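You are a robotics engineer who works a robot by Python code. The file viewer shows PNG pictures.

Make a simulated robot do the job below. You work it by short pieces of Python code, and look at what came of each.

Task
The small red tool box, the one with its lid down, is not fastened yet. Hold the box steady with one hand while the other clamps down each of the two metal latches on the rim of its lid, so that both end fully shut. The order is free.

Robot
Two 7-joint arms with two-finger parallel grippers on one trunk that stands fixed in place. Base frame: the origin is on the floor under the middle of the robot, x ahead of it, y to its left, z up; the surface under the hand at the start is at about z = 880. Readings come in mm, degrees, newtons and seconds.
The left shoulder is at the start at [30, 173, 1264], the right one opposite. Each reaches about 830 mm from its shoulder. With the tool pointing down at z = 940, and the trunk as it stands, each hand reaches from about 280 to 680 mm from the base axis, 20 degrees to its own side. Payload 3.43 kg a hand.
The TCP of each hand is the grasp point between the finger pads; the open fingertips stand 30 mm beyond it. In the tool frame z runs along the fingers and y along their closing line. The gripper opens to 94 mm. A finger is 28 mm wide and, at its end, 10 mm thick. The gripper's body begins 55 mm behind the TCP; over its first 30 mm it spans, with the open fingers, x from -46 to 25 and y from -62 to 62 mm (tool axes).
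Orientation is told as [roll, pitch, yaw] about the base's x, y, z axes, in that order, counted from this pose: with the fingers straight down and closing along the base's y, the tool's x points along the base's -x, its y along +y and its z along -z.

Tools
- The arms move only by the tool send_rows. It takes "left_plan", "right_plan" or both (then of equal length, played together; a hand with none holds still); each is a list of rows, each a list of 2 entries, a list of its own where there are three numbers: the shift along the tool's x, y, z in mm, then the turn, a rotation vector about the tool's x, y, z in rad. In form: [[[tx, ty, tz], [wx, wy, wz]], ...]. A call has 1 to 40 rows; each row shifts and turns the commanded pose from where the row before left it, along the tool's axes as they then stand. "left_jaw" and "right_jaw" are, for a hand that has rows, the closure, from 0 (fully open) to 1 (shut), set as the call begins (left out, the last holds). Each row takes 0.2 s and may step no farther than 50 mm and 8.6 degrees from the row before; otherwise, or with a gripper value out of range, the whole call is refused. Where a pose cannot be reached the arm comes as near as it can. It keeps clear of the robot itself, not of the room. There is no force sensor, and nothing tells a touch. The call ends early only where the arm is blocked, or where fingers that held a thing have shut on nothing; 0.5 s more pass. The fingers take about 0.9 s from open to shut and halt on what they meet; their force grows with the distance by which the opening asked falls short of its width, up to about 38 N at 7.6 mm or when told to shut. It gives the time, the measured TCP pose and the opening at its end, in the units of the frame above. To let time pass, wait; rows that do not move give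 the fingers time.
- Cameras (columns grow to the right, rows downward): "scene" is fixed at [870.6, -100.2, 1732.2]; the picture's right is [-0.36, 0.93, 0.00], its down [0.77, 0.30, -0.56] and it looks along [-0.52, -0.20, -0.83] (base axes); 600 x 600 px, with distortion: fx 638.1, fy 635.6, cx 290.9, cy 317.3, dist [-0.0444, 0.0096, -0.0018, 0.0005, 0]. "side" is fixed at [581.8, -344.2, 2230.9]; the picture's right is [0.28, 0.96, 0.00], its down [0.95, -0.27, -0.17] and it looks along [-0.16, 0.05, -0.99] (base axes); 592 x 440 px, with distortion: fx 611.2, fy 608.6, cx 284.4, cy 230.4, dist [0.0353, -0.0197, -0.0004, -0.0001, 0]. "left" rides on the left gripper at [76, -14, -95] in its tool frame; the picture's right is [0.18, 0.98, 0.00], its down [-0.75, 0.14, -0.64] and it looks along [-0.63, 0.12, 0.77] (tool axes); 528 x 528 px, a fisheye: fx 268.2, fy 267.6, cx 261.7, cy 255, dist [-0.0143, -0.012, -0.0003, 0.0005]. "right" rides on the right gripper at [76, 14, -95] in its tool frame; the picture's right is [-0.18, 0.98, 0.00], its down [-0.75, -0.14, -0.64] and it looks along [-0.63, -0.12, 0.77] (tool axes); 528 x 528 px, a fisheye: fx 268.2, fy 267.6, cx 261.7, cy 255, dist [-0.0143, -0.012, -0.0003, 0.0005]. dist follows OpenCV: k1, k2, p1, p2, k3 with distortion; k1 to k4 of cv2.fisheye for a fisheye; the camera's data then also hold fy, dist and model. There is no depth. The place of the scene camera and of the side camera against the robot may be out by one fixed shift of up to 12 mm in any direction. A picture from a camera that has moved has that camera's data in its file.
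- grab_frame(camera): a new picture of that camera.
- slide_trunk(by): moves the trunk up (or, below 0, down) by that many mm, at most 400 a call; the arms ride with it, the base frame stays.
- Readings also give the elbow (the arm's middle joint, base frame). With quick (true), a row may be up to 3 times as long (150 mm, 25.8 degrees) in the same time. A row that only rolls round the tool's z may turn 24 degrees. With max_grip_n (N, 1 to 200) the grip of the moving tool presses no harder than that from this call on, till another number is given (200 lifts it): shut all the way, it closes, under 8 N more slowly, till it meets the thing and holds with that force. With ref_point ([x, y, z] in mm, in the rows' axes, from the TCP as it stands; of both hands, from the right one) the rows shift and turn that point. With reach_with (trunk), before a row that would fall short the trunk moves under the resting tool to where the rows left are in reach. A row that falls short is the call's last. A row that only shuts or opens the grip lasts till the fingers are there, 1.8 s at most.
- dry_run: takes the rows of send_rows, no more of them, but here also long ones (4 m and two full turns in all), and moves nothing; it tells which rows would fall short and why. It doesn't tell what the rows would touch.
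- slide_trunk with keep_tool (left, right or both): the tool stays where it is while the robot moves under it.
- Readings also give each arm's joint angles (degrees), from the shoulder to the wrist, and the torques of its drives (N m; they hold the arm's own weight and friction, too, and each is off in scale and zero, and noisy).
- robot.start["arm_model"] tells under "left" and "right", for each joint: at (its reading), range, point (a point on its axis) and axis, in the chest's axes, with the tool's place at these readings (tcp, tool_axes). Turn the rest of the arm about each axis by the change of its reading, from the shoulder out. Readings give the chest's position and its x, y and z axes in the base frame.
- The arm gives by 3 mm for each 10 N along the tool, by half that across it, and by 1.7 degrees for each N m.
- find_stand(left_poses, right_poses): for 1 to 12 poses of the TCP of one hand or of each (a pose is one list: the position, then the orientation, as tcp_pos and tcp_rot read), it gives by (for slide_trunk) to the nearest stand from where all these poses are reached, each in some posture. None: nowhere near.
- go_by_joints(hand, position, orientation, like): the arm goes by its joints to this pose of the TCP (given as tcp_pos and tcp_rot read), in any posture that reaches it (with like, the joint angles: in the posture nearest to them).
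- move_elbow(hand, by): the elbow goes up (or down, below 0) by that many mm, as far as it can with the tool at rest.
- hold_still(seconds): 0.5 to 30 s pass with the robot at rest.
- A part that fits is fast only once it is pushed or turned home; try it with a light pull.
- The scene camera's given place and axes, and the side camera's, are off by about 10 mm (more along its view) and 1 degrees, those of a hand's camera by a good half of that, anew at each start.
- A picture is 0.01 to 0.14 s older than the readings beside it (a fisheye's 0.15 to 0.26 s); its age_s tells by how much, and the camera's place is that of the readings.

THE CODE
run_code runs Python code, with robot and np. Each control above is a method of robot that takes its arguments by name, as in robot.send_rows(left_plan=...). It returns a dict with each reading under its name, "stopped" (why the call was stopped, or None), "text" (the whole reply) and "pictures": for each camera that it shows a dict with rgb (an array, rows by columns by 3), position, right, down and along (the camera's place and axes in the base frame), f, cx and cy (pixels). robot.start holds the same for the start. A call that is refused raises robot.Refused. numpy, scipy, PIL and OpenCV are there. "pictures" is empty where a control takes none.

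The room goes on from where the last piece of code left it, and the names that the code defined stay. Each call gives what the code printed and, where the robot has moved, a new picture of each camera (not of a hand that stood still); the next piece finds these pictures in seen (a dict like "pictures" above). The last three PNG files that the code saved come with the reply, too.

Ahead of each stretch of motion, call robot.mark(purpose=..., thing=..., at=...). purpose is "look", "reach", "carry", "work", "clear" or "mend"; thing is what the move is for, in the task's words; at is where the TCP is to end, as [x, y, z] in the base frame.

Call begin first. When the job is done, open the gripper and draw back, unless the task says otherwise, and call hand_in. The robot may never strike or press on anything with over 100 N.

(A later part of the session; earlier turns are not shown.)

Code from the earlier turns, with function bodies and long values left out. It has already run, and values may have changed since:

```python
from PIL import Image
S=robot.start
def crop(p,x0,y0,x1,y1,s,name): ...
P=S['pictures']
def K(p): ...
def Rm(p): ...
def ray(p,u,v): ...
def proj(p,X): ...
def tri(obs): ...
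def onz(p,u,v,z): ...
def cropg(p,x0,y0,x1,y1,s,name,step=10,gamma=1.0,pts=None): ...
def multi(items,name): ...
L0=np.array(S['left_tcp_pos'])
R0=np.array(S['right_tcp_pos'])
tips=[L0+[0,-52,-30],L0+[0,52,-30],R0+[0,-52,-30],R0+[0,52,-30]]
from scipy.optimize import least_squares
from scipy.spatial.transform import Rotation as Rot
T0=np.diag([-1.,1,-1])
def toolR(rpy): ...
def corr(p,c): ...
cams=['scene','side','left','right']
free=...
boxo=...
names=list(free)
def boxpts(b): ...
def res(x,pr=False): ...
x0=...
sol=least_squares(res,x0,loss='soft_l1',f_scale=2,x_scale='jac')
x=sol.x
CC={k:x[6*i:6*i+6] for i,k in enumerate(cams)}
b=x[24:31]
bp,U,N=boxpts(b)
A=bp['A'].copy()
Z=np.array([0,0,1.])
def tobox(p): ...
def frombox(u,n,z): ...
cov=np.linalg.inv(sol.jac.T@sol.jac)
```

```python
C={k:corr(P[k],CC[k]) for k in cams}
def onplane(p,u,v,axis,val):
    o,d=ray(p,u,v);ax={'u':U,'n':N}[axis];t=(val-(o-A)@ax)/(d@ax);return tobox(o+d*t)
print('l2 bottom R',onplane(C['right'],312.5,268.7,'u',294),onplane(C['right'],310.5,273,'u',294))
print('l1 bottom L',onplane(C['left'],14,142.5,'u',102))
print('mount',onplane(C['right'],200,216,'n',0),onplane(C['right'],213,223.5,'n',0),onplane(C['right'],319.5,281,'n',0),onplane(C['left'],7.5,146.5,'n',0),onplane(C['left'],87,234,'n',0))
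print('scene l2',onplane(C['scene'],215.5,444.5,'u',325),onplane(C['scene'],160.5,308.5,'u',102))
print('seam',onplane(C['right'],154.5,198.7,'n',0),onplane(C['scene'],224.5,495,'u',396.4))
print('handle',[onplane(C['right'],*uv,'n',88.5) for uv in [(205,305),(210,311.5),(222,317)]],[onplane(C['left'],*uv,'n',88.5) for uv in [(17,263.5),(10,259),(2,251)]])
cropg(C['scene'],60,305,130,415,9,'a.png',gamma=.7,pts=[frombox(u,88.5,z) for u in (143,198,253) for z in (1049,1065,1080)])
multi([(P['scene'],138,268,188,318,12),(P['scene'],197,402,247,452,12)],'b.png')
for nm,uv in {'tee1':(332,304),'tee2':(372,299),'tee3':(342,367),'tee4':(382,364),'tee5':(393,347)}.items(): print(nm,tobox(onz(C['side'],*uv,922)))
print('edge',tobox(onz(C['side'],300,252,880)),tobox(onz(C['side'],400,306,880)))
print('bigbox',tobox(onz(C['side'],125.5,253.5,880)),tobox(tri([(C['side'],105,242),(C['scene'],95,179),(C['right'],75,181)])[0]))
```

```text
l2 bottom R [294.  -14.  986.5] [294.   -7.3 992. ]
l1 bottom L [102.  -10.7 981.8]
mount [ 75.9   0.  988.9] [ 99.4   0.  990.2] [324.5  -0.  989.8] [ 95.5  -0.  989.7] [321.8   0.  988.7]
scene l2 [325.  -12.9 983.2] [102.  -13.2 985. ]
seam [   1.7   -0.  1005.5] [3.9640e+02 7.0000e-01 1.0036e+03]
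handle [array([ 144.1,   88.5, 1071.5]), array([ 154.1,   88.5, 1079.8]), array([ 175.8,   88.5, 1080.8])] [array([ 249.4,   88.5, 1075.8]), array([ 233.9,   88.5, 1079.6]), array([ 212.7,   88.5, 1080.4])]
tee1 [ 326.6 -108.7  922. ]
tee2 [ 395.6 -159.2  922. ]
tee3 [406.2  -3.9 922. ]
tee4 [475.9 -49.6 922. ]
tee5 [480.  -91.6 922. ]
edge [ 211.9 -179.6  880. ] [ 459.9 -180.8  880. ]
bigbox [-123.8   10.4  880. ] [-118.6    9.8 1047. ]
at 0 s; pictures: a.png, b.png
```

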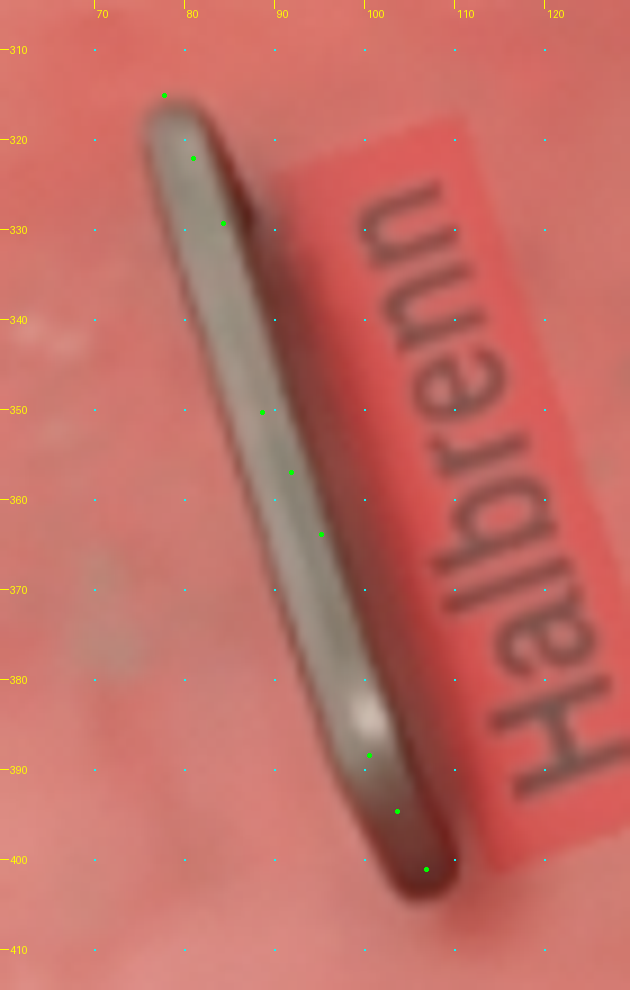

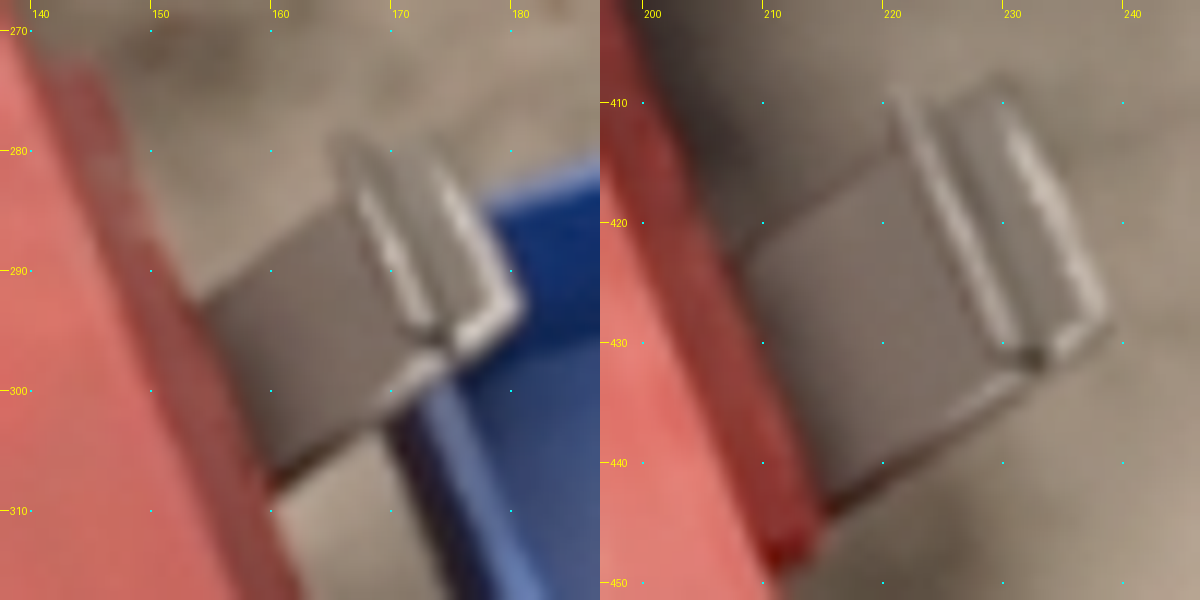

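```python
print('seam back',onplane(C['scene'],73,557.5,'u',396.4))
from scipy.interpolate import CubicSpline
cmd={h:(np.array(S[h+'_tcp_pos'],float),toolR(S[h+'_tcp_rot'])) for h in ('left','right')}
def rows_from(p0,R0_,poses):
    rows=[];p,R=p0,R0_
    for q,Q in poses:
        rows.append([(R.T@(q-p)).tolist(),Rot.from_matrix(R.T@Q).as_rotvec().tolist()]);p,R=q,Q
    return rows
def ease(n):
    t=np.arange(1,n+1)/n; return .35*t+.65*(3*t**2-2*t**3)
def bez(pts,s):
    pts=[np.array(p,float) for p in pts]
    while len(pts)>1: pts=[a*(1-s)+b*s for a,b in zip(pts[:-1],pts[1:])]
    return pts[0]
def path(start,ctrl,R1,n):
    p0,R0_=start;rv=Rot.from_matrix(R0_.T@R1).as_rotvec()
    return [(bez([p0]+list(ctrl),s),R0_@Rot.from_rotvec(rv*s).as_matrix()) for s in ease(n)]
def rpy(R): return Rot.from_matrix(R@T0.T).as_euler('xyz',degrees=True)
th=np.radians(45)
zl=np.sin(th)*N-np.cos(th)*Z; RL=np.column_stack([np.cross(U,zl),U,zl])
RR=np.column_stack([-U,-N,-Z]); print(np.linalg.det(RL),np.linalg.det(RR),rpy(RL),rpy(RR))
EDGE=np.array([-13.5,0,30])
def ltcp(u,n,z): return frombox(u,n,z)-RL@EDGE
hold=frombox(198,88.5,1080)
print(robot.find_stand(left_poses=[[*ltcp(u,n,z),*rpy(RL)] for u in (86,310) for n,z in ((-70,990),(-10,1012))],right_poses=[[*hold,*rpy(RR)],[*(hold+[0,0,60]),*rpy(RR)]])['text'])
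lp=[(ltcp(*a),RL) for a in [(310,-80,1005),(310,-80,1005),(310,-45,989),(310,-12,1012),(310,-70,1005),(86,-75,1000),(86,-45,989),(86,-12,1012)]]
rp=[(hold+[0,0,55],RR)]+[(hold,RR)]*7
print(robot.dry_run(left_plan=rows_from(*cmd['left'],lp),right_plan=rows_from(*cmd['right'],rp))['text'])
```

```text
seam back [ 396.4  175.4 1003.4]
0.9999999999999999 1.0 [-3.18055468e-15 -4.50000000e+01 -4.51172962e+01] [ 0.          0.         44.88270385]
by: None
every row is in reach
at 0 s; pictures: scene, side
```

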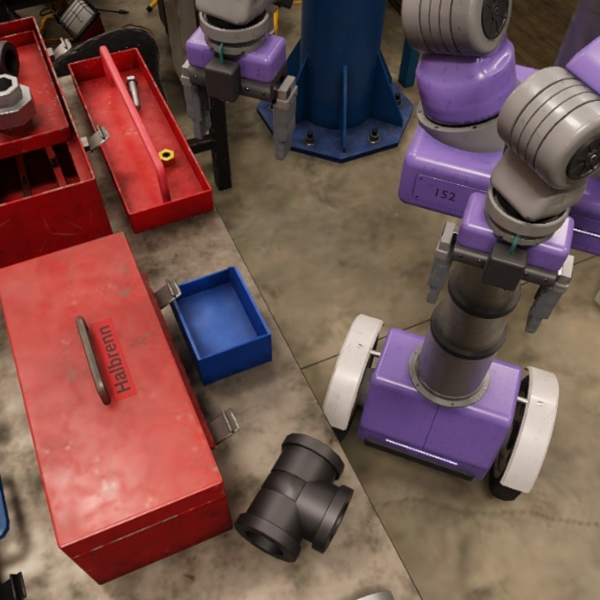

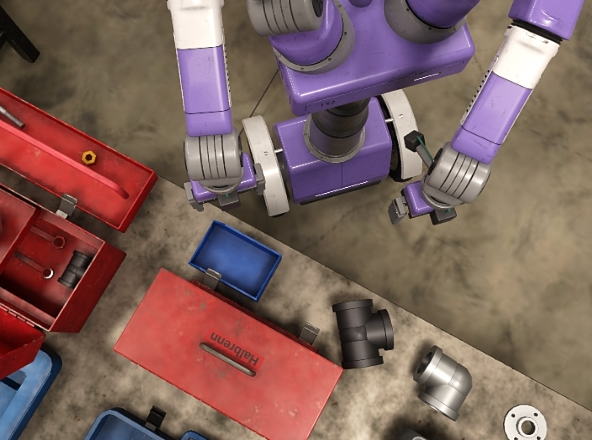

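```python
for u in (86,310):
    for n,z in ((-70,990),(-10,1012)):
        p=ltcp(u,n,z);w=p-RL[:,2]*205
        print(u,n,p.round(),np.linalg.norm(w-[30,173.4,1263]).round(),robot.find_stand(left_poses=[[*map(float,p),*map(float,rpy(RL))]])['text'])
for dz in (0,55):
    p=hold+[0,0,dz];print(p.round(),np.linalg.norm(p+[0,0,205]-np.array([30,-173.4,1263])).round(),robot.find_stand(right_poses=[[*map(float,p),*map(float,rpy(RR))]])['text'])
m=S['arm_model']['left'];pt=np.array(m['point']);print(np.linalg.norm(pt[3]-pt[1]),np.linalg.norm(pt[5]-pt[3]))
```

```text
86 -70 [ 373. -390. 1002.] 533.0 by: 0.0
86 -10 [ 415. -433. 1024.] 585.0 by: None
310 -70 [ 532. -232. 1002.] 515.0 by: -100.0
310 -10 [ 574. -275. 1024.] 569.0 by: -100.0
[ 586. -445. 1080.] 619.0 by: None
[ 586. -445. 1135.] 624.0 by: None
324.3595844121151 299.7226217688615
at 0 s; pictures: scene, side
```

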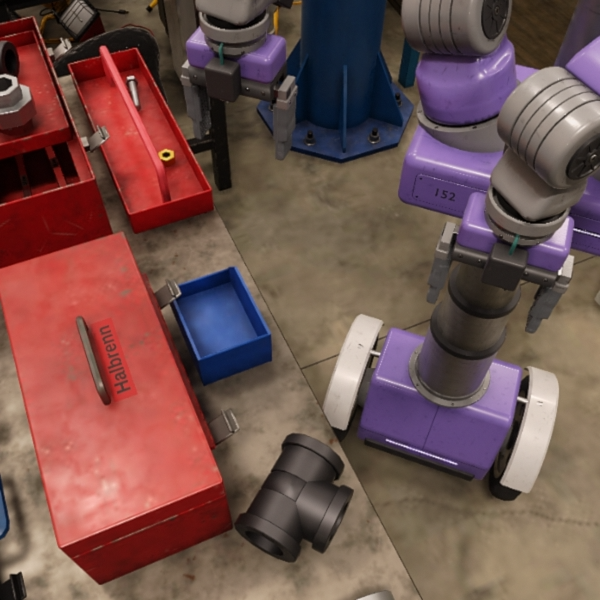

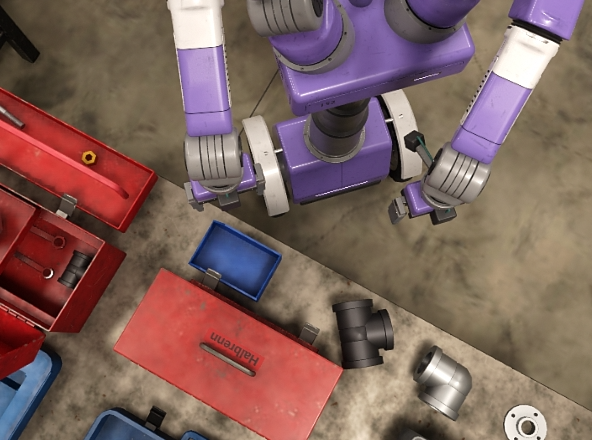

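```python
th=np.radians(50)
zl=np.sin(th)*N-np.cos(th)*Z; RL=np.column_stack([np.cross(U,zl),U,zl])
ph=np.radians(28)
zr=np.sin(ph)*N-np.cos(ph)*Z; RR=np.column_stack([-U,np.cross(zr,-U),zr])
bar=frombox(198,88.5,1079.5); hold=bar-zr*15; pre=hold-zr*45
print(rpy(RL),rpy(RR),hold,pre,np.linalg.norm(hold-zr*205-np.array([30,-173.4,1263])))
fl=lambda p,R:[*map(float,p),*map(float,rpy(R))]
print(robot.find_stand(right_poses=[fl(hold,RR),fl(pre,RR)])['text'])
for u in (86,310):
    for n,z in ((-70,990),(-10,1012)):
        p=ltcp(u,n,z);w=p-RL[:,2]*205
        print(u,n,p.round(),w.round(),np.linalg.norm(w-[30,173.4,1263]).round(),robot.find_stand(left_poses=[fl(p,RL)])['text'])
lp=[(ltcp(*a),RL) for a in [(310,-80,1005),(310,-80,1005),(310,-45,989),(310,-5,1012),(310,-70,1005),(86,-75,1000),(86,-45,989),(86,-5,1012)]]
rp=[(pre,RR)]+[(hold,RR)]*7
print(robot.dry_run(left_plan=rows_from(*cmd['left'],lp),right_plan=rows_from(*cmd['right'],rp))['text'])
def fk(h,q):
    m=S['arm_model'][h];pts=np.array(m['point']+[m['tcp']],float);ax=np.array(m['axis'],float);R=np.array(m['tool_axes']).T
    for i in range(7):
        Q=Rot.from_rotvec(ax[i]*np.radians(q[i]-m['at'][i])).as_matrix()
        pts[i+1:]=(pts[i+1:]-pts[i])@Q.T+pts[i];ax[i+1:]=ax[i+1:]@Q.T;R=Q@R
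    return pts+np.array(S['chest position']),R
def ik(h,q0,p,R):
    def f(q):
        pts,Q=fk(h,q);return np.r_[pts[-1]-p,300*Rot.from_matrix(Q.T@R).as_rotvec(),.05*(q-q0)]
    rg=np.array(S['arm_model'][h]['range']);return least_squares(f,q0,bounds=(rg[:,0],rg[:,1])).x
for h,pl in (('left',lp),('right',rp[:2])):
    q=np.array(S[h+'_joint angles']);cur=cmd[h]
    for tgt in pl:
        for pp in path(cur,[tgt[0]],tgt[1],4): q=ik(h,q,*pp)
        cur=tgt;pts,_=fk(h,q);print(h,q.round(),pts[3].round(),pts[5].round())
```

```text
[ 3.18055468e-15 -5.00000000e+01 -4.51172962e+01] [-2.80000000e+01  1.27222187e-14  4.48827038e+01] [ 581.01707984 -440.36879912 1092.74421389] [ 566.10919962 -425.39975465 1132.47685557] 522.5098267150825
by: 0.0
86 -70 [ 372. -390.  999.] [ 262. -278. 1131.] 525.0 by: 0.0
86 -10 [ 415. -432. 1021.] [ 304. -321. 1153.] 576.0 by: 0.0
310 -70 [ 531. -232.  999.] [ 420. -120. 1131.] 506.0 by: -100.0
310 -10 [ 573. -274. 1021.] [ 463. -163. 1153.] 559.0 by: -100.0
every row is in reach
left [-49.  77. -25.  89. -27. -24.  29.] [ 251.  -31. 1384.] [ 413. -113. 1146.]
left [-49.  77. -25.  89. -27. -24.  29.] [ 251.  -31. 1384.] [ 413. -113. 1146.]
left [-46.  82. -22.  77. -30. -17.  30.] [ 267.  -31. 1351.] [ 438. -138. 1130.]
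left [-39.  83. -12.  64. -39.  -5.  30.] [ 286.  -12. 1336.] [ 466. -166. 1153.]
left [-48.  77. -24.  86. -27. -21.  28.] [ 256.  -28. 1379.] [ 420. -120. 1146.]
left [-81.  89. -31.  81.   2. -12.  34.] [  97. -132. 1349.] [ 258. -275. 1141.]
left [-77.  93. -31.  70.   1.  -7.  33.] [ 118. -133. 1322.] [ 279. -296. 1130.]
left [-72.  95. -30.  56.  -1.   3.  31.] [ 146. -126. 1309.] [ 307. -324. 1153.]
right [ 16.  37.  -4.  85. -51.  35. -29.] [ 243. -313. 1464.] [ 498. -357. 1313.]
right [ 18.  43.  -4.  80. -52.  32. -30.] [ 265. -320. 1433.] [ 513. -372. 1274.]
at 0 s; pictures: scene, side
```

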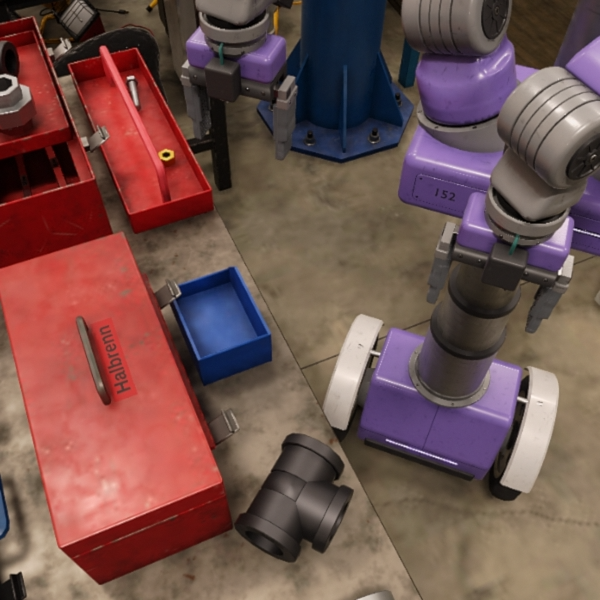

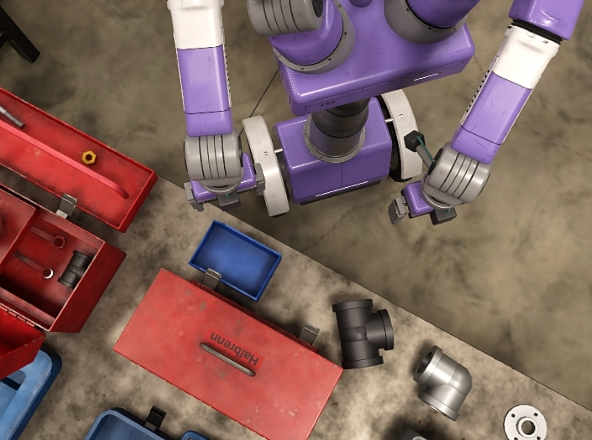

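```python
th=np.radians(40)
zl=np.sin(th)*N-np.cos(th)*Z; RL=np.column_stack([np.cross(U,zl),U,zl])
print(robot.find_stand(left_poses=[fl(ltcp(u,n,z),RL) for u in (86,310) for n,z in ((-70,990),(-8,1012))],right_poses=[fl(hold,RR),fl(pre,RR)])['text'])
lp=[(ltcp(*a),RL) for a in [(310,-95,1025),(310,-62,992),(310,-42,989),(310,-5,1012),(310,-65,1005),(86,-62,992),(86,-42,989),(86,-5,1012)]]
d=robot.dry_run(left_plan=rows_from(*cmd['left'],lp),right_plan=rows_from(*cmd['right'],rp));print({k:v for k,v in d.items() if k!='pictures'})
h='left';q=np.array(S[h+'_joint angles']);cur=cmd[h]
for tgt in lp:
    for pp in path(cur,[tgt[0]],tgt[1],4): q=ik(h,q,*pp)
    cur=tgt;pts,_=fk(h,q);print(h,q.round(),pts[3].round(),pts[5].round())
Lpre=ltcp(310,-95,1025)
LP=path(cmd['left'],[Lpre-zl*70,Lpre],RL,13)
RP=path(cmd['right'],[pre-zr*90,pre],RR,13)
for (p,R),(p2,R2) in zip(LP,RP): print(tobox(p+R[:,2]*30),tobox(p2+R2[:,2]*30))
for r in (rows_from(*cmd['left'],LP),rows_from(*cmd['right'],RP)): print(np.linalg.norm(np.array(r),axis=2).max(0)*[1,57.3])
print(robot.dry_run(left_plan=rows_from(*cmd['left'],LP),right_plan=rows_from(*cmd['right'],RP))['text'])
```

```text
by: None
{'stopped': None, 'text': 'every row is in reach', 'every row is in reach': ''}
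left [-43.  68. -13.  88. -39.  -4.  30.] [ 266.   11. 1415.] [ 422. -122. 1196.]
left [-38.  77.  -9.  76. -41.   0.  29.] [ 286.    5. 1369.] [ 445. -145. 1163.]
left [-35.  80.  -4.  68. -42.   5.  27.] [ 296.    8. 1348.] [ 459. -159. 1160.]
left [-31.  84.   7.  54. -42.  18.  18.] [ 306.   12. 1319.] [ 485. -186. 1183.]
left [-39.  74.  -9.  78. -39.   1.  27.] [ 284.    8. 1380.] [ 443. -143. 1176.]
left [-71.  87. -20.  69. -23.   6.  45.] [ 149. -115. 1352.] [ 287. -303. 1163.]
left [-67.  90. -18.  61. -23.  11.  43.] [ 165. -113. 1332.] [ 301. -318. 1160.]
left [-61.  94. -11.  44. -24.  22.  35.] [ 189. -106. 1304.] [ 327. -344. 1183.]
[ 369.5 -300.5 1158.8] [  82.1 -146.8 1206.8]
[ 363.  -283.7 1147.4] [  95.2 -126.5 1203.3]
[ 355.3 -263.2 1133.3] [ 110.8 -101.9 1198.4]
[ 347.1 -240.6 1117.6] [ 127.4  -74.9 1192. ]
[ 339.  -217.2 1101.2] [ 143.7  -47.5 1184.1]
[ 331.5 -194.5 1085.1] [ 158.6  -21.1 1174.8]
[ 325.  -173.4 1069.8] [ 171.3    2.8 1164.4]
[ 319.7 -154.7 1056. ] [ 181.4   23.6 1153.1]
[ 315.7 -138.8 1043.9] [ 188.8   40.7 1141.5]
[ 313.  -126.  1033.8] [ 193.6   54.1 1130.3]
[ 311.3 -116.3 1025.8] [ 196.4   63.9 1120.1]
[ 310.4 -109.5 1020. ] [ 197.6   70.5 1111.7]
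[ 310.  -105.3 1016.3] [ 198.    74.4 1106. ]
[28.45865738  6.06288992]
[31.89282453  5.33656674]
every row is in reach
at 0 s; pictures: scene, side
```

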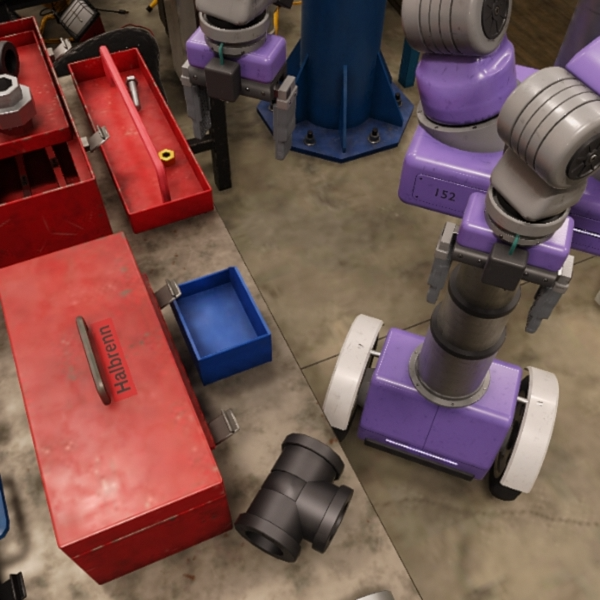

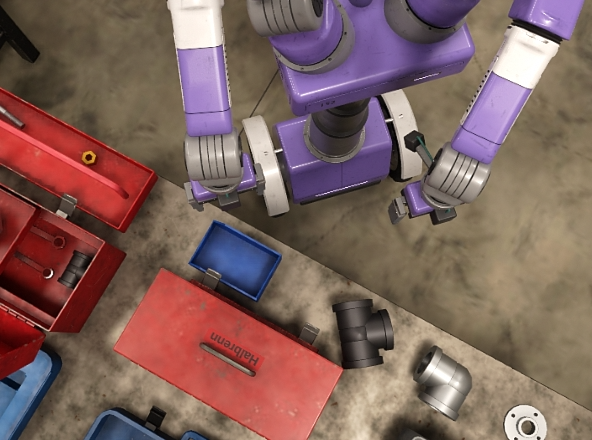

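```python
def go(L=None,R=None,**kw):
    a={}
    if L: a['left_plan']=rows_from(*cmd['left'],L)
    if R: a['right_plan']=rows_from(*cmd['right'],R)
    r=robot.send_rows(**a,**kw)
    if L: cmd['left']=L[-1]
    if R: cmd['right']=R[-1]
    print(r['text']);print('stopped',r['stopped'])
    for h in ('left','right'):
        p=np.array(r[h+'_tcp_pos']);Q=toolR(r[h+'_tcp_rot']);e=p-cmd[h][0]
        print(h,'err(u,n,z)',np.round([e@U,e@N,e[2]],1),'rot',np.degrees(Rot.from_matrix(cmd[h][1].T@Q).as_rotvec()).round(2),'tip',tobox(p+Q@(EDGE if h=='left' else [0,0,15])))
    return r
robot.mark(purpose='reach',thing='small red tool box',at=hold.tolist())
r1=go(LP,RP,left_jaw=1.0,right_jaw=0.64)
```

```text
clock: 3.0
left_tcp_pos: [514.5, -216.6, 1039.5]
left_tcp_rot: [0.4, -39.8, -45.5]
left_gripper_width: 0.0
left_joint angles: [-43.0, 68.6, -13.8, 87.8, -41.5, -4.0, 32.8]
left_joint torques: [-6.59, -17.93, -0.15, -5.36, 0.07, -0.77, 0.06]
left_elbow: [263.4, 7.2, 1415.2]
right_tcp_pos: [568.6, -427.4, 1132.2]
right_tcp_rot: [-27.8, -0.1, 44.9]
right_gripper_width: 34.1
right_joint angles: [15.5, 37.0, -4.6, 84.5, -50.1, 34.5, -30.4]
right_joint torques: [-4.37, -16.83, 2.06, -5.0, -0.27, -0.33, 0.11]
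right_elbow: [243.6, -313.7, 1463.4]
left joints allow a turn about the tool's z of: [220.0, -320.0]
right joints allow a turn about the tool's z of: [270.0, -150.0]
trunk travel left (down, up): [-380.0, 30.0]
chest position: [0.6, 0.5, 1263.0]
chest axes: [[1.0, 0.0, -0.0001], [0.0, 1.0, 0.0], [0.0001, 0.0, 1.0]]
stopped None
left err(u,n,z) [-1.2  0.6  0.2] rot [-0.15  0.2   0.29] tip [ 308.8  -94.5 1025.1]
right err(u,n,z) [ 0.4  3.2 -0.3] rot [-0.2  -0.1   0.03] tip [ 198.4   70.5 1118.9]
at 3 s; pictures: scene, right, left, side
```

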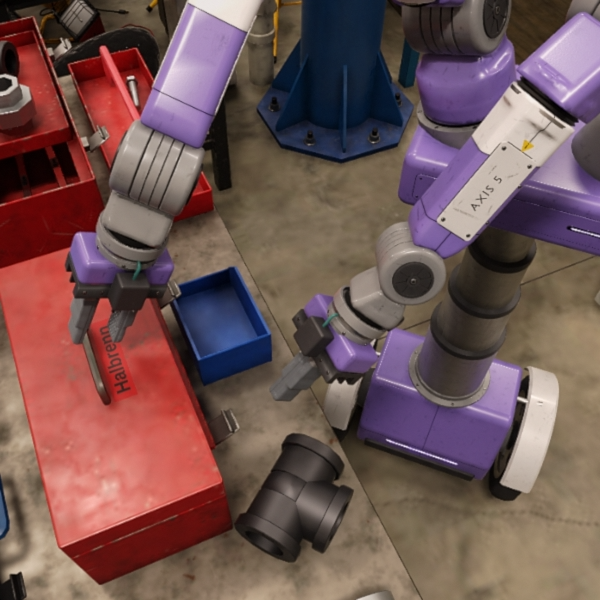

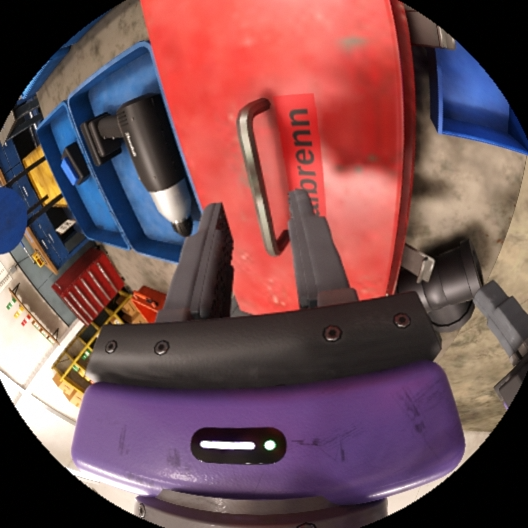

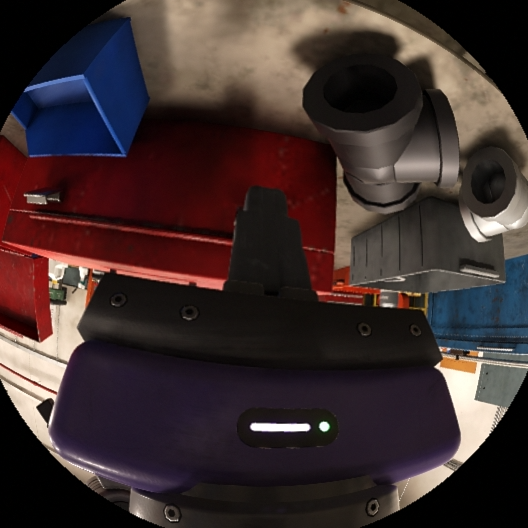

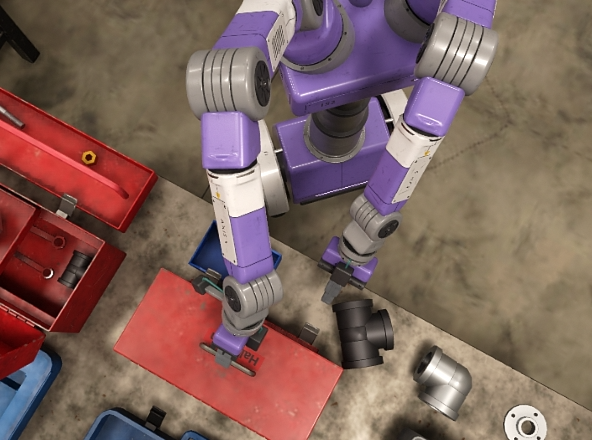

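```python
P1=dict(seen);C1={k:corr(P1[k],CC[k]) for k in cams}
def pose(r,h): return np.array(r[h+'_tcp_pos']),toolR(r[h+'_tcp_rot'])
def model(r):
    pts=list(bp.values())+list(x[32:].reshape(-1,3))+[frombox(u,88.5,1079.5) for u in (160,180,198,216,236)]
    pts+=[frombox(u,-10,1012) for u in range(80,340,30)]+[frombox(u,0,1048.7) for u in range(30,390,30)]+[frombox(u,-12,984) for u in (70.5,101.5,294.5,325.5)]
    for h in ('left','right'):
        p,Q=pose(r,h);g=r[h+'_gripper_width']/2
        pts+=[p+Q@[a,s*(g+t),30] for a in (-13.5,13.5) for s in (-1,1) for t in (0,8)]
    return pts
M=model(r1)
cropg(C1['right'],200,0,528,320,3,'a.png',step=20,gamma=.7,pts=M)
cropg(C1['left'],0,100,360,300,3,'b.png',step=20,gamma=.6,pts=M)
multi([(C1['scene'],195,350,325,460,5,M),(C1['side'],285,270,365,360,6,M)],'c.png')
```

```text
at 3 s; pictures: a.png, b.png, c.png
```

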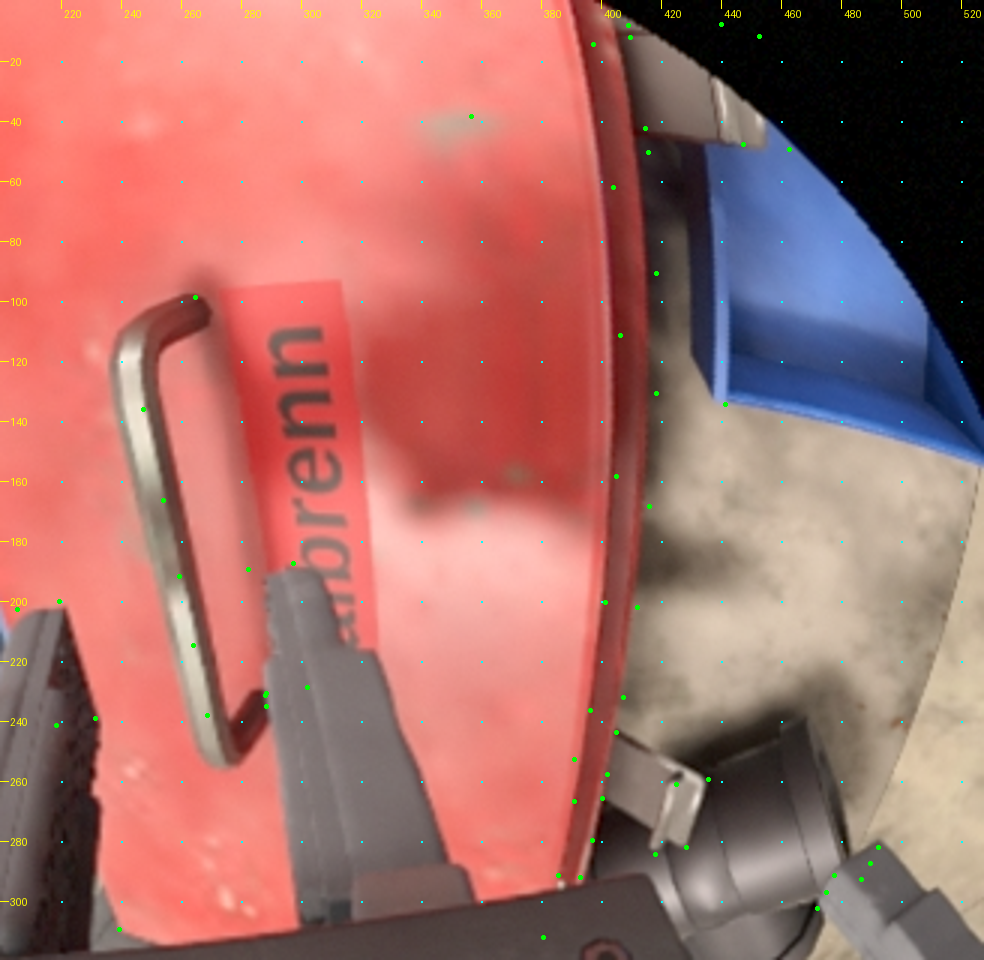

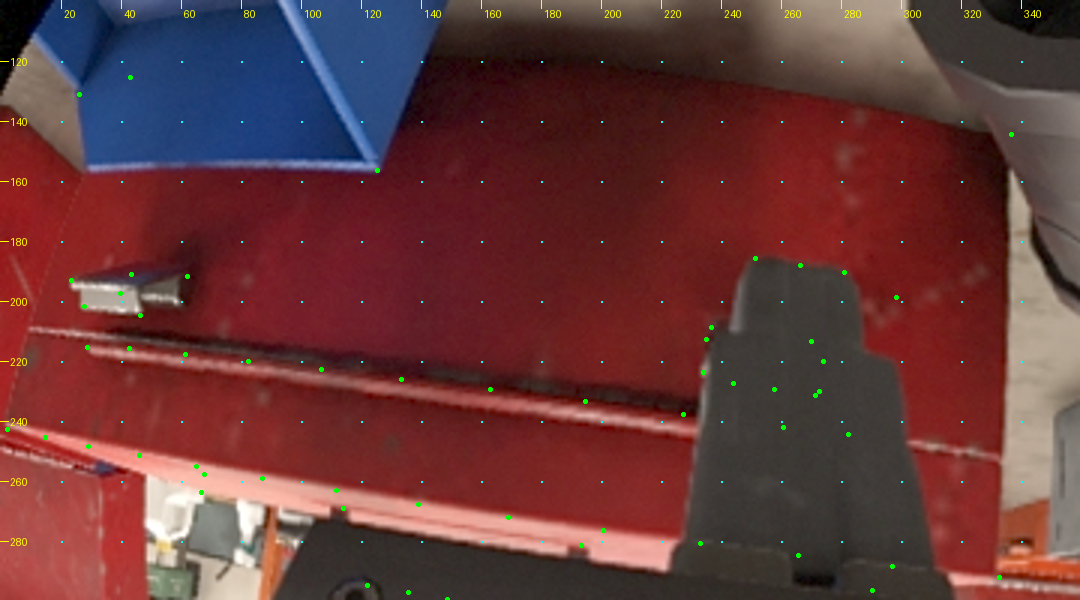

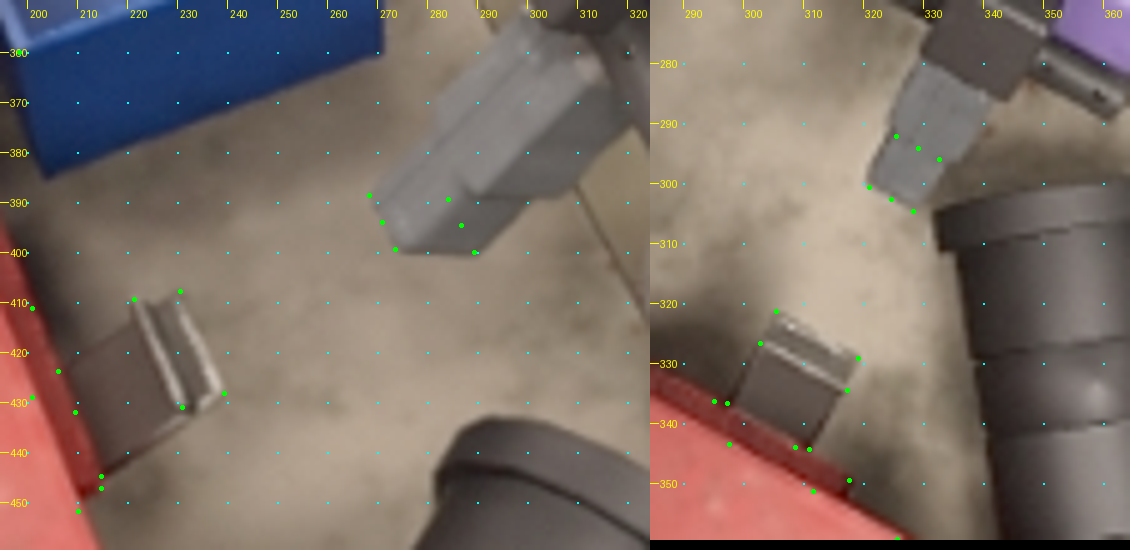

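```python
robot.mark(purpose='reach',thing='small red tool box',at=hold.tolist())
r2=go(R=path(cmd['right'],[hold],RR,5))
r3=go(R=[cmd['right']],right_jaw=1.0)
```

```text
clock: 4.5
left_tcp_pos: [514.3, -216.6, 1039.9]
left_tcp_rot: [0.3, -39.8, -45.4]
left_gripper_width: 0.0
left_joint angles: [-43.0, 68.5, -13.8, 87.8, -41.4, -4.0, 32.9]
left_joint torques: [-6.18, -17.12, 0.67, -5.48, -0.05, -0.71, 0.01]
left_elbow: [263.4, 7.2, 1415.2]
right_tcp_pos: [580.9, -442.1, 1092.6]
right_tcp_rot: [-27.7, -0.2, 44.9]
right_gripper_width: 34.1
right_joint angles: [17.9, 43.5, -4.9, 79.1, -50.0, 32.0, -31.3]
right_joint torques: [-4.64, -17.45, 1.77, -5.06, -0.29, -0.34, 0.08]
right_elbow: [266.7, -320.2, 1434.6]
right joints allow a turn about the tool's z of: [270.0, -150.0]
trunk travel left (down, up): [-380.0, 30.0]
chest position: [0.5, 0.4, 1263.0]
chest axes: [[1.0, 0.0, 0.0], [0.0, 1.0, 0.0], [0.0, 0.0, 1.0]]
stopped None
left err(u,n,z) [-1.4  0.5  0.6] rot [-0.12  0.2   0.22] tip [ 308.6  -94.6 1025.5]
right err(u,n,z) [-1.3  1.1 -0.1] rot [-0.3  -0.18  0.08] tip [ 196.7   89.6 1079.3]
clock: 5.4
left_tcp_pos: [514.3, -216.6, 1039.8]
left_tcp_rot: [0.3, -39.8, -45.4]
left_gripper_width: 0.0
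left_joint angles: [-43.0, 68.5, -13.8, 87.8, -41.4, -4.0, 32.9]
left_joint torques: [-6.03, -17.34, 0.93, -5.31, 0.02, -0.71, 0.05]
left_elbow: [263.4, 7.2, 1415.2]
right_tcp_pos: [580.6, -441.8, 1092.4]
right_tcp_rot: [-27.7, -0.2, 44.9]
right_gripper_width: 9.8
right_joint angles: [17.9, 43.5, -4.9, 79.1, -50.0, 31.9, -31.3]
right_joint torques: [-4.51, -18.12, 1.87, -5.73, -0.32, -0.38, 0.04]
right_elbow: [266.7, -320.2, 1434.6]
right joints allow a turn about the tool's z of: [270.0, -150.0]
trunk travel left (down, up): [-380.0, 30.0]
chest position: [0.5, 0.4, 1263.0]
chest axes: [[1.0, 0.0, 0.0], [0.0, 1.0, 0.0], [0.0, 0.0, 1.0]]
stopped None
left err(u,n,z) [-1.4  0.5  0.5] rot [-0.12  0.2   0.22] tip [ 308.6  -94.6 1025.4]
right err(u,n,z) [-1.3  0.7 -0.3] rot [-0.3  -0.18  0.08] tip [ 196.7   89.2 1079.1]
at 5 s; pictures: scene, right, side
```

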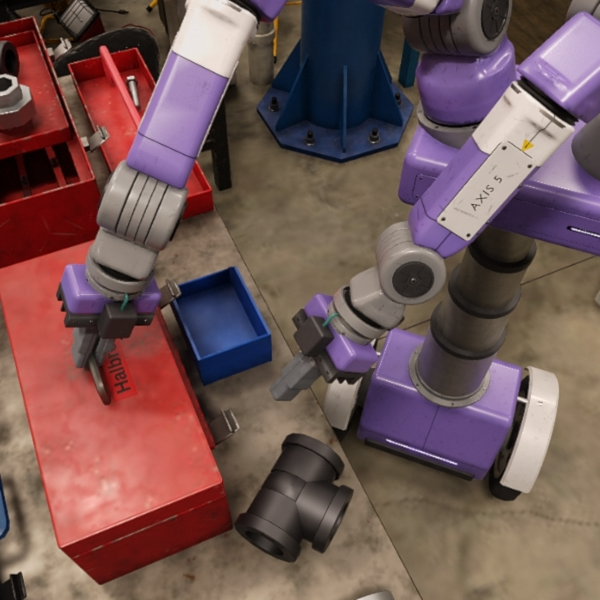

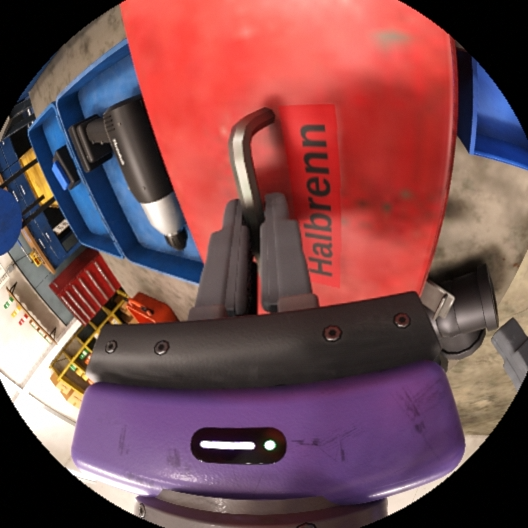

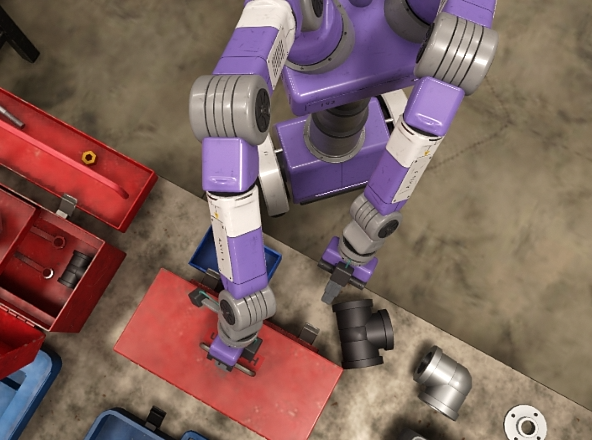

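```python
app=[(-90,1018.5),(-81,1008),(-70,998),(-58,991.5),(-48,990)]
arc=[(-41,992.5),(-37,998),(-33,1003.5),(-28,1008),(-23,1011),(-18.5,1012.7),(-15,1013.5),(-12.5,1013.7)]
robot.mark(purpose='work',thing='left metal latch of the tool box',at=ltcp(311,*arc[-1]).tolist())
r4=go(L=[(ltcp(311,n,z),RL) for n,z in app+arc])
def grab(k): return corr(robot.grab_frame(camera=k)['pictures'][k],CC[k])
G={k:grab(k) for k in cams}
multi([(G['scene'],185,385,265,465,8),(G['side'],285,305,345,365,10)],'a.png')
multi([(G['left'],200,150,340,290,5),(G['right'],400,260,490,350,6)],'b.png')
```

```text
clock: 8.4
left_tcp_pos: [573.0, -270.8, 1027.2]
left_tcp_rot: [0.1, -39.6, -45.1]
left_gripper_width: 0.0
left_joint angles: [-31.2, 82.1, 5.9, 58.0, -44.4, 16.1, 20.9]
left_joint torques: [-7.25, -20.44, 3.93, -8.89, -0.25, -2.21, 0.03]
left_elbow: [304.8, 16.5, 1331.7]
right_tcp_pos: [581.1, -442.5, 1092.4]
right_tcp_rot: [-27.9, -0.3, 44.6]
right_gripper_width: 9.8
right_joint angles: [18.0, 43.7, -4.9, 78.9, -49.9, 31.9, -31.2]
right_joint torques: [-5.54, -17.79, 2.16, -5.32, -0.2, 0.05, 0.0]
right_elbow: [263.6, -321.2, 1432.5]
left joints allow a turn about the tool's z of: [210.0, -220.0]
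trunk travel left (down, up): [-380.0, 30.0]
chest position: [0.3, 0.9, 1263.0]
chest axes: [[1.0, 0.0, 0.0002], [0.0, 1.0, -0.0004], [-0.0002, 0.0004, 1.0]]
stopped None
left err(u,n,z) [ 1.  -2.2 -0.8] rot [-0.11  0.4  -0.01] tip [ 312.   -14.8 1012.7]
right err(u,n,z) [-1.4  1.6 -0.3] rot [-0.1  -0.13  0.39] tip [ 196.6   90.  1079.1]
at 8 s; pictures: scene, left, side, a.png, b.png
```

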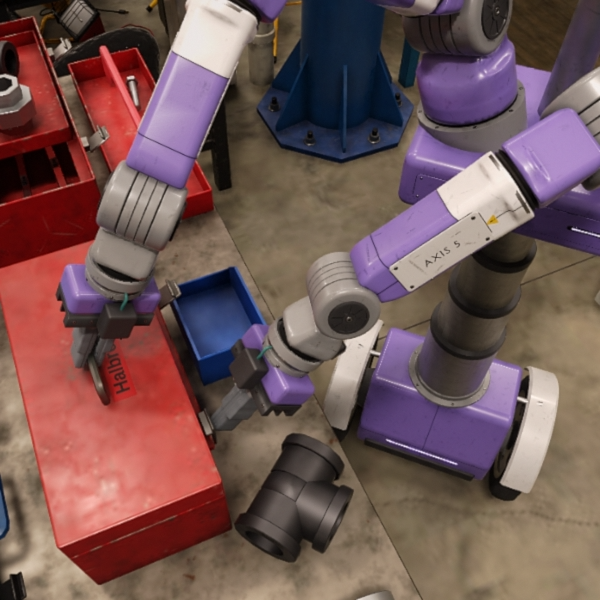

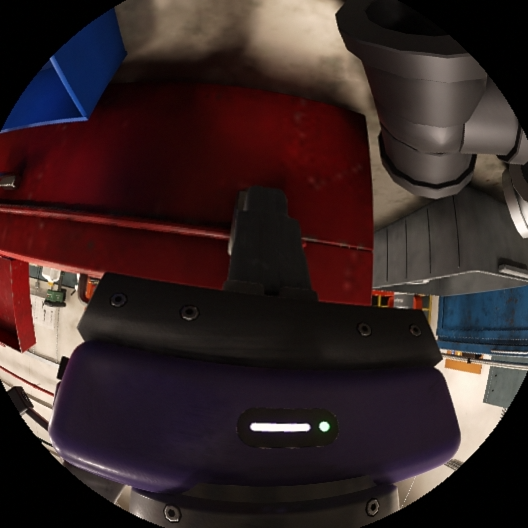

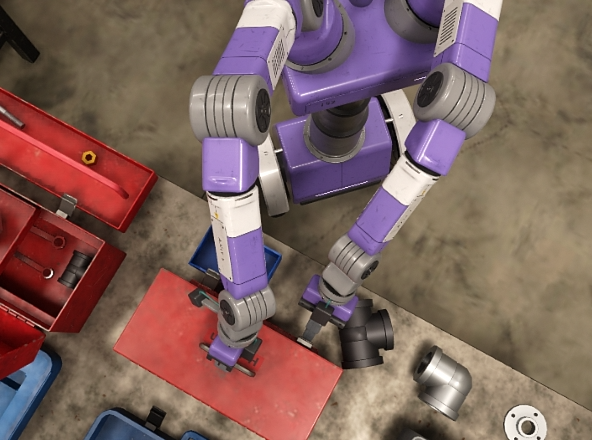

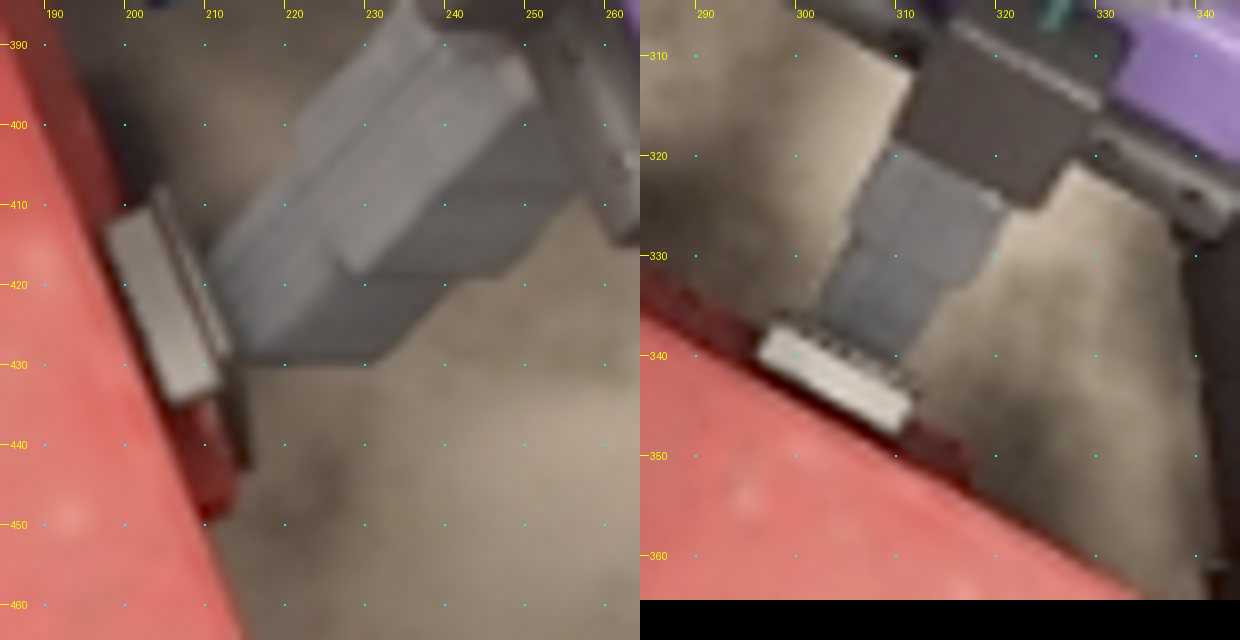

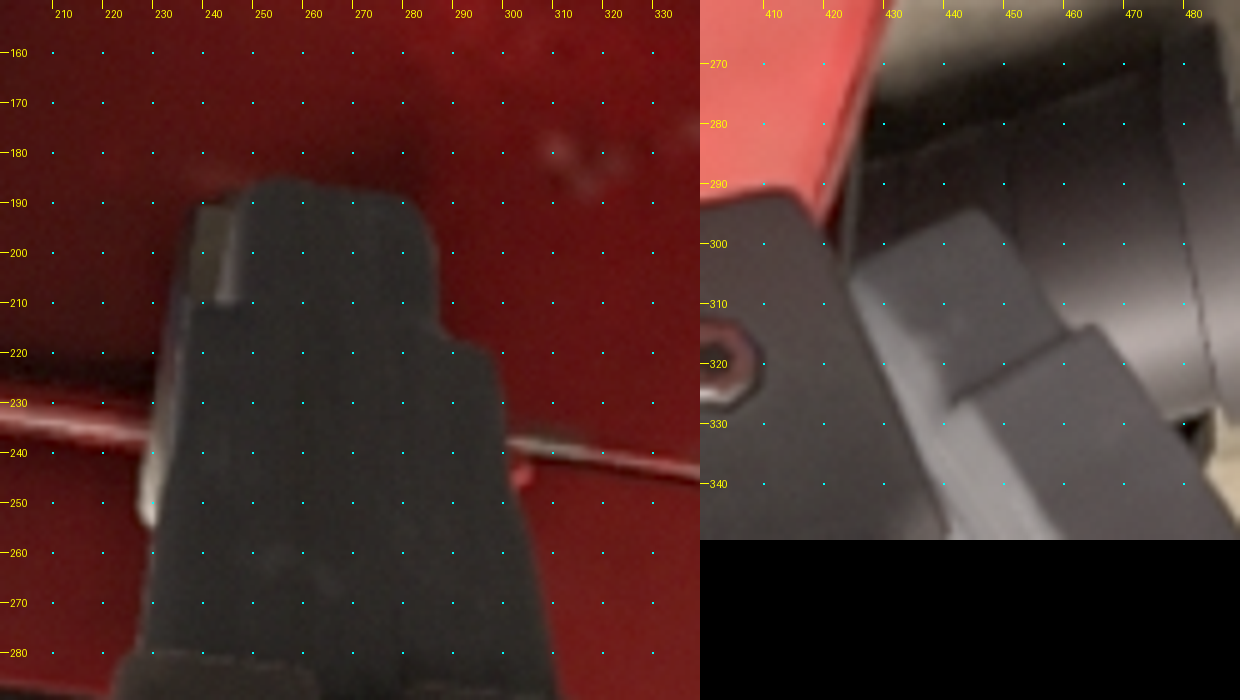

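```python
for nm,a,b_ in [('hookR',(197.5,413),(296,340)),('hookL',(205.5,435.3),(309.7,347.8))]:
    X,e=tri([(G['scene'],*a),(G['side'],*b_)]);print(nm,tobox(X),e)
for nm,uv in [('hookL',(205.5,435.3)),('hook root',(211.5,432.5)),('top',(213.5,428.5)),('bottom',(216.3,443))]: print(nm,onplane(G['scene'],*uv,'u',325.5))
print('rim',onplane(G['scene'],214,448,'u',340.3),onplane(C['scene'],215,447,'u',340.3))
print('leftcam top/bottom',onplane(G['left'],229.5,255,'n',-13),onplane(G['left'],238.5,191,'n',0),onplane(G['left'],246,191,'n',-13))
def avg(k,n=6):
    ps=[grab(k) for _ in range(n)];q=dict(ps[-1]);q['rgb']=np.mean([p['rgb'] for p in ps],0).astype(np.uint8);return q
g=avg('scene')
multi([(C['scene'],185,395,245,500,9),(g,185,395,245,500,9,[frombox(325.5,-12.5,z) for z in (984,1003,1022)])],'a.png')
```

```text
hookR [ 294.4   -4.7 1019.7] [0.0, 0.0]
hookL [ 324.7   -4.1 1017.7] [0.4, 0.4]
hookL [ 325.5   -3.7 1019.3]
hook root [ 325.5  -11.3 1020.5]
top [ 325.5  -14.6 1028.7]
bottom [325.5 -14.2 987.6]
rim [ 340.3   -7.9 1009.7] [ 340.3   -9.3 1011.3]
leftcam top/bottom [ 298.2  -13.  1027.9] [297.8  -0.  982.1] [302.5 -13.  987.2]
at 8 s; pictures: a.png
```

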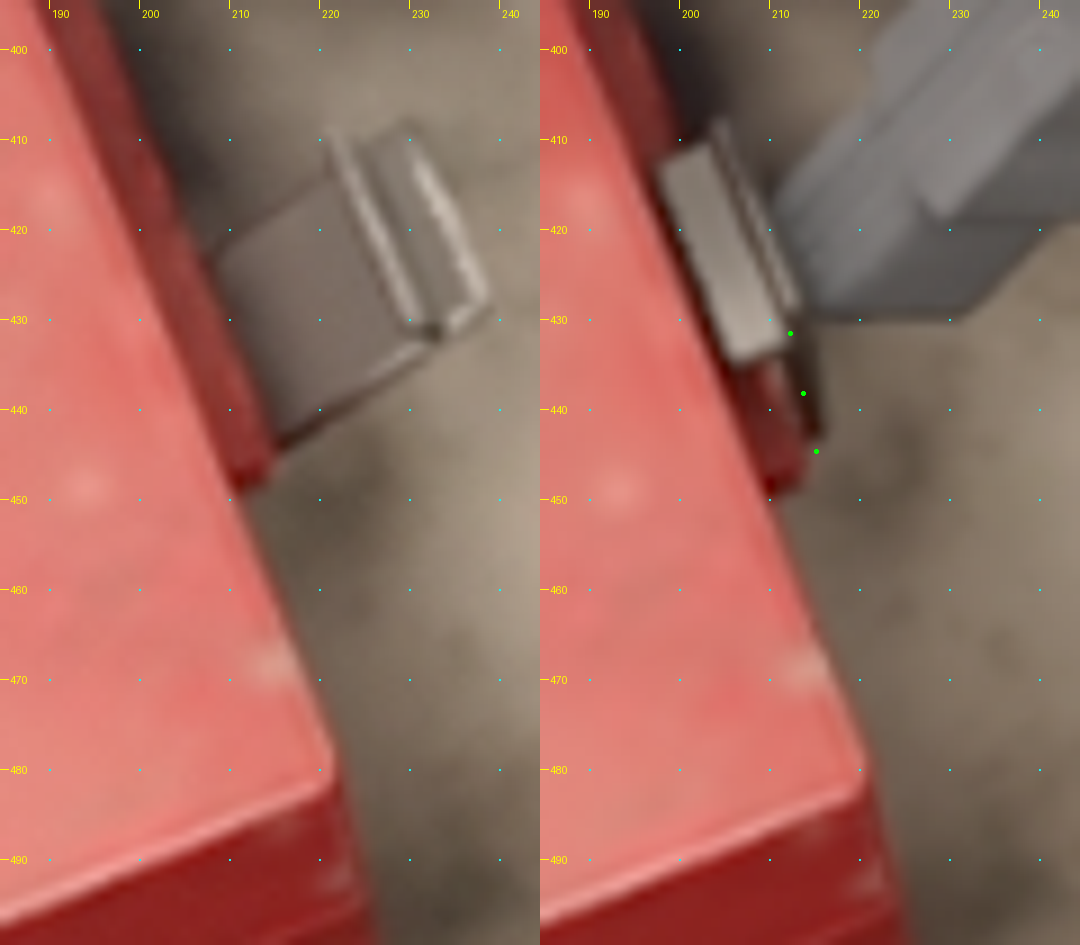

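```python
robot.mark(purpose='work',thing='left metal latch of the tool box',at=ltcp(311,-9.3,1014.2).tolist())
r5=go(L=[(ltcp(311,n,z),RL) for n,z in [(-10.8,1014),(-9.3,1014.2)]])
g2=avg('scene');s2=avg('side')
multi([(g,185,395,245,500,9),(g2,185,395,245,500,9)],'a.png')
multi([(G['side'],285,320,350,375,9),(s2,285,320,350,375,9)],'b.png')
```

```text
clock: 9.0
left_tcp_pos: [573.4, -272.3, 1027.9]
left_tcp_rot: [0.1, -39.2, -45.1]
left_gripper_width: 0.0
left_joint angles: [-30.9, 82.5, 6.6, 57.0, -44.2, 17.1, 20.2]
left_joint torques: [-8.2, -21.6, 3.96, -10.0, -0.19, -2.72, -0.02]
left_elbow: [307.5, 15.4, 1328.6]
right_tcp_pos: [582.5, -443.6, 1093.2]
right_tcp_rot: [-28.1, -0.4, 44.4]
right_gripper_width: 9.8
right_joint angles: [18.0, 43.8, -5.0, 78.7, -49.9, 31.9, -31.1]
right_joint torques: [-6.18, -17.89, 2.41, -4.3, -0.09, 0.35, -0.01]
right_elbow: [263.6, -321.2, 1432.5]
left joints allow a turn about the tool's z of: [200.0, -220.0]
trunk travel left (down, up): [-380.0, 30.0]
chest position: [0.2, 0.8, 1263.0]
chest axes: [[1.0, 0.0, 0.0002], [0.0, 1.0, -0.0004], [-0.0002, 0.0004, 1.0]]
stopped None
left err(u,n,z) [ 0.2 -4.1 -0.6] rot [-0.11  0.8  -0.01] tip [ 311.3  -13.6 1013.2]
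right err(u,n,z) [-1.2  3.3  0.5] rot [ 0.1  -0.13  0.61] tip [ 196.8   91.9 1080. ]
at 9 s; pictures: scene, side, a.png, b.png
```

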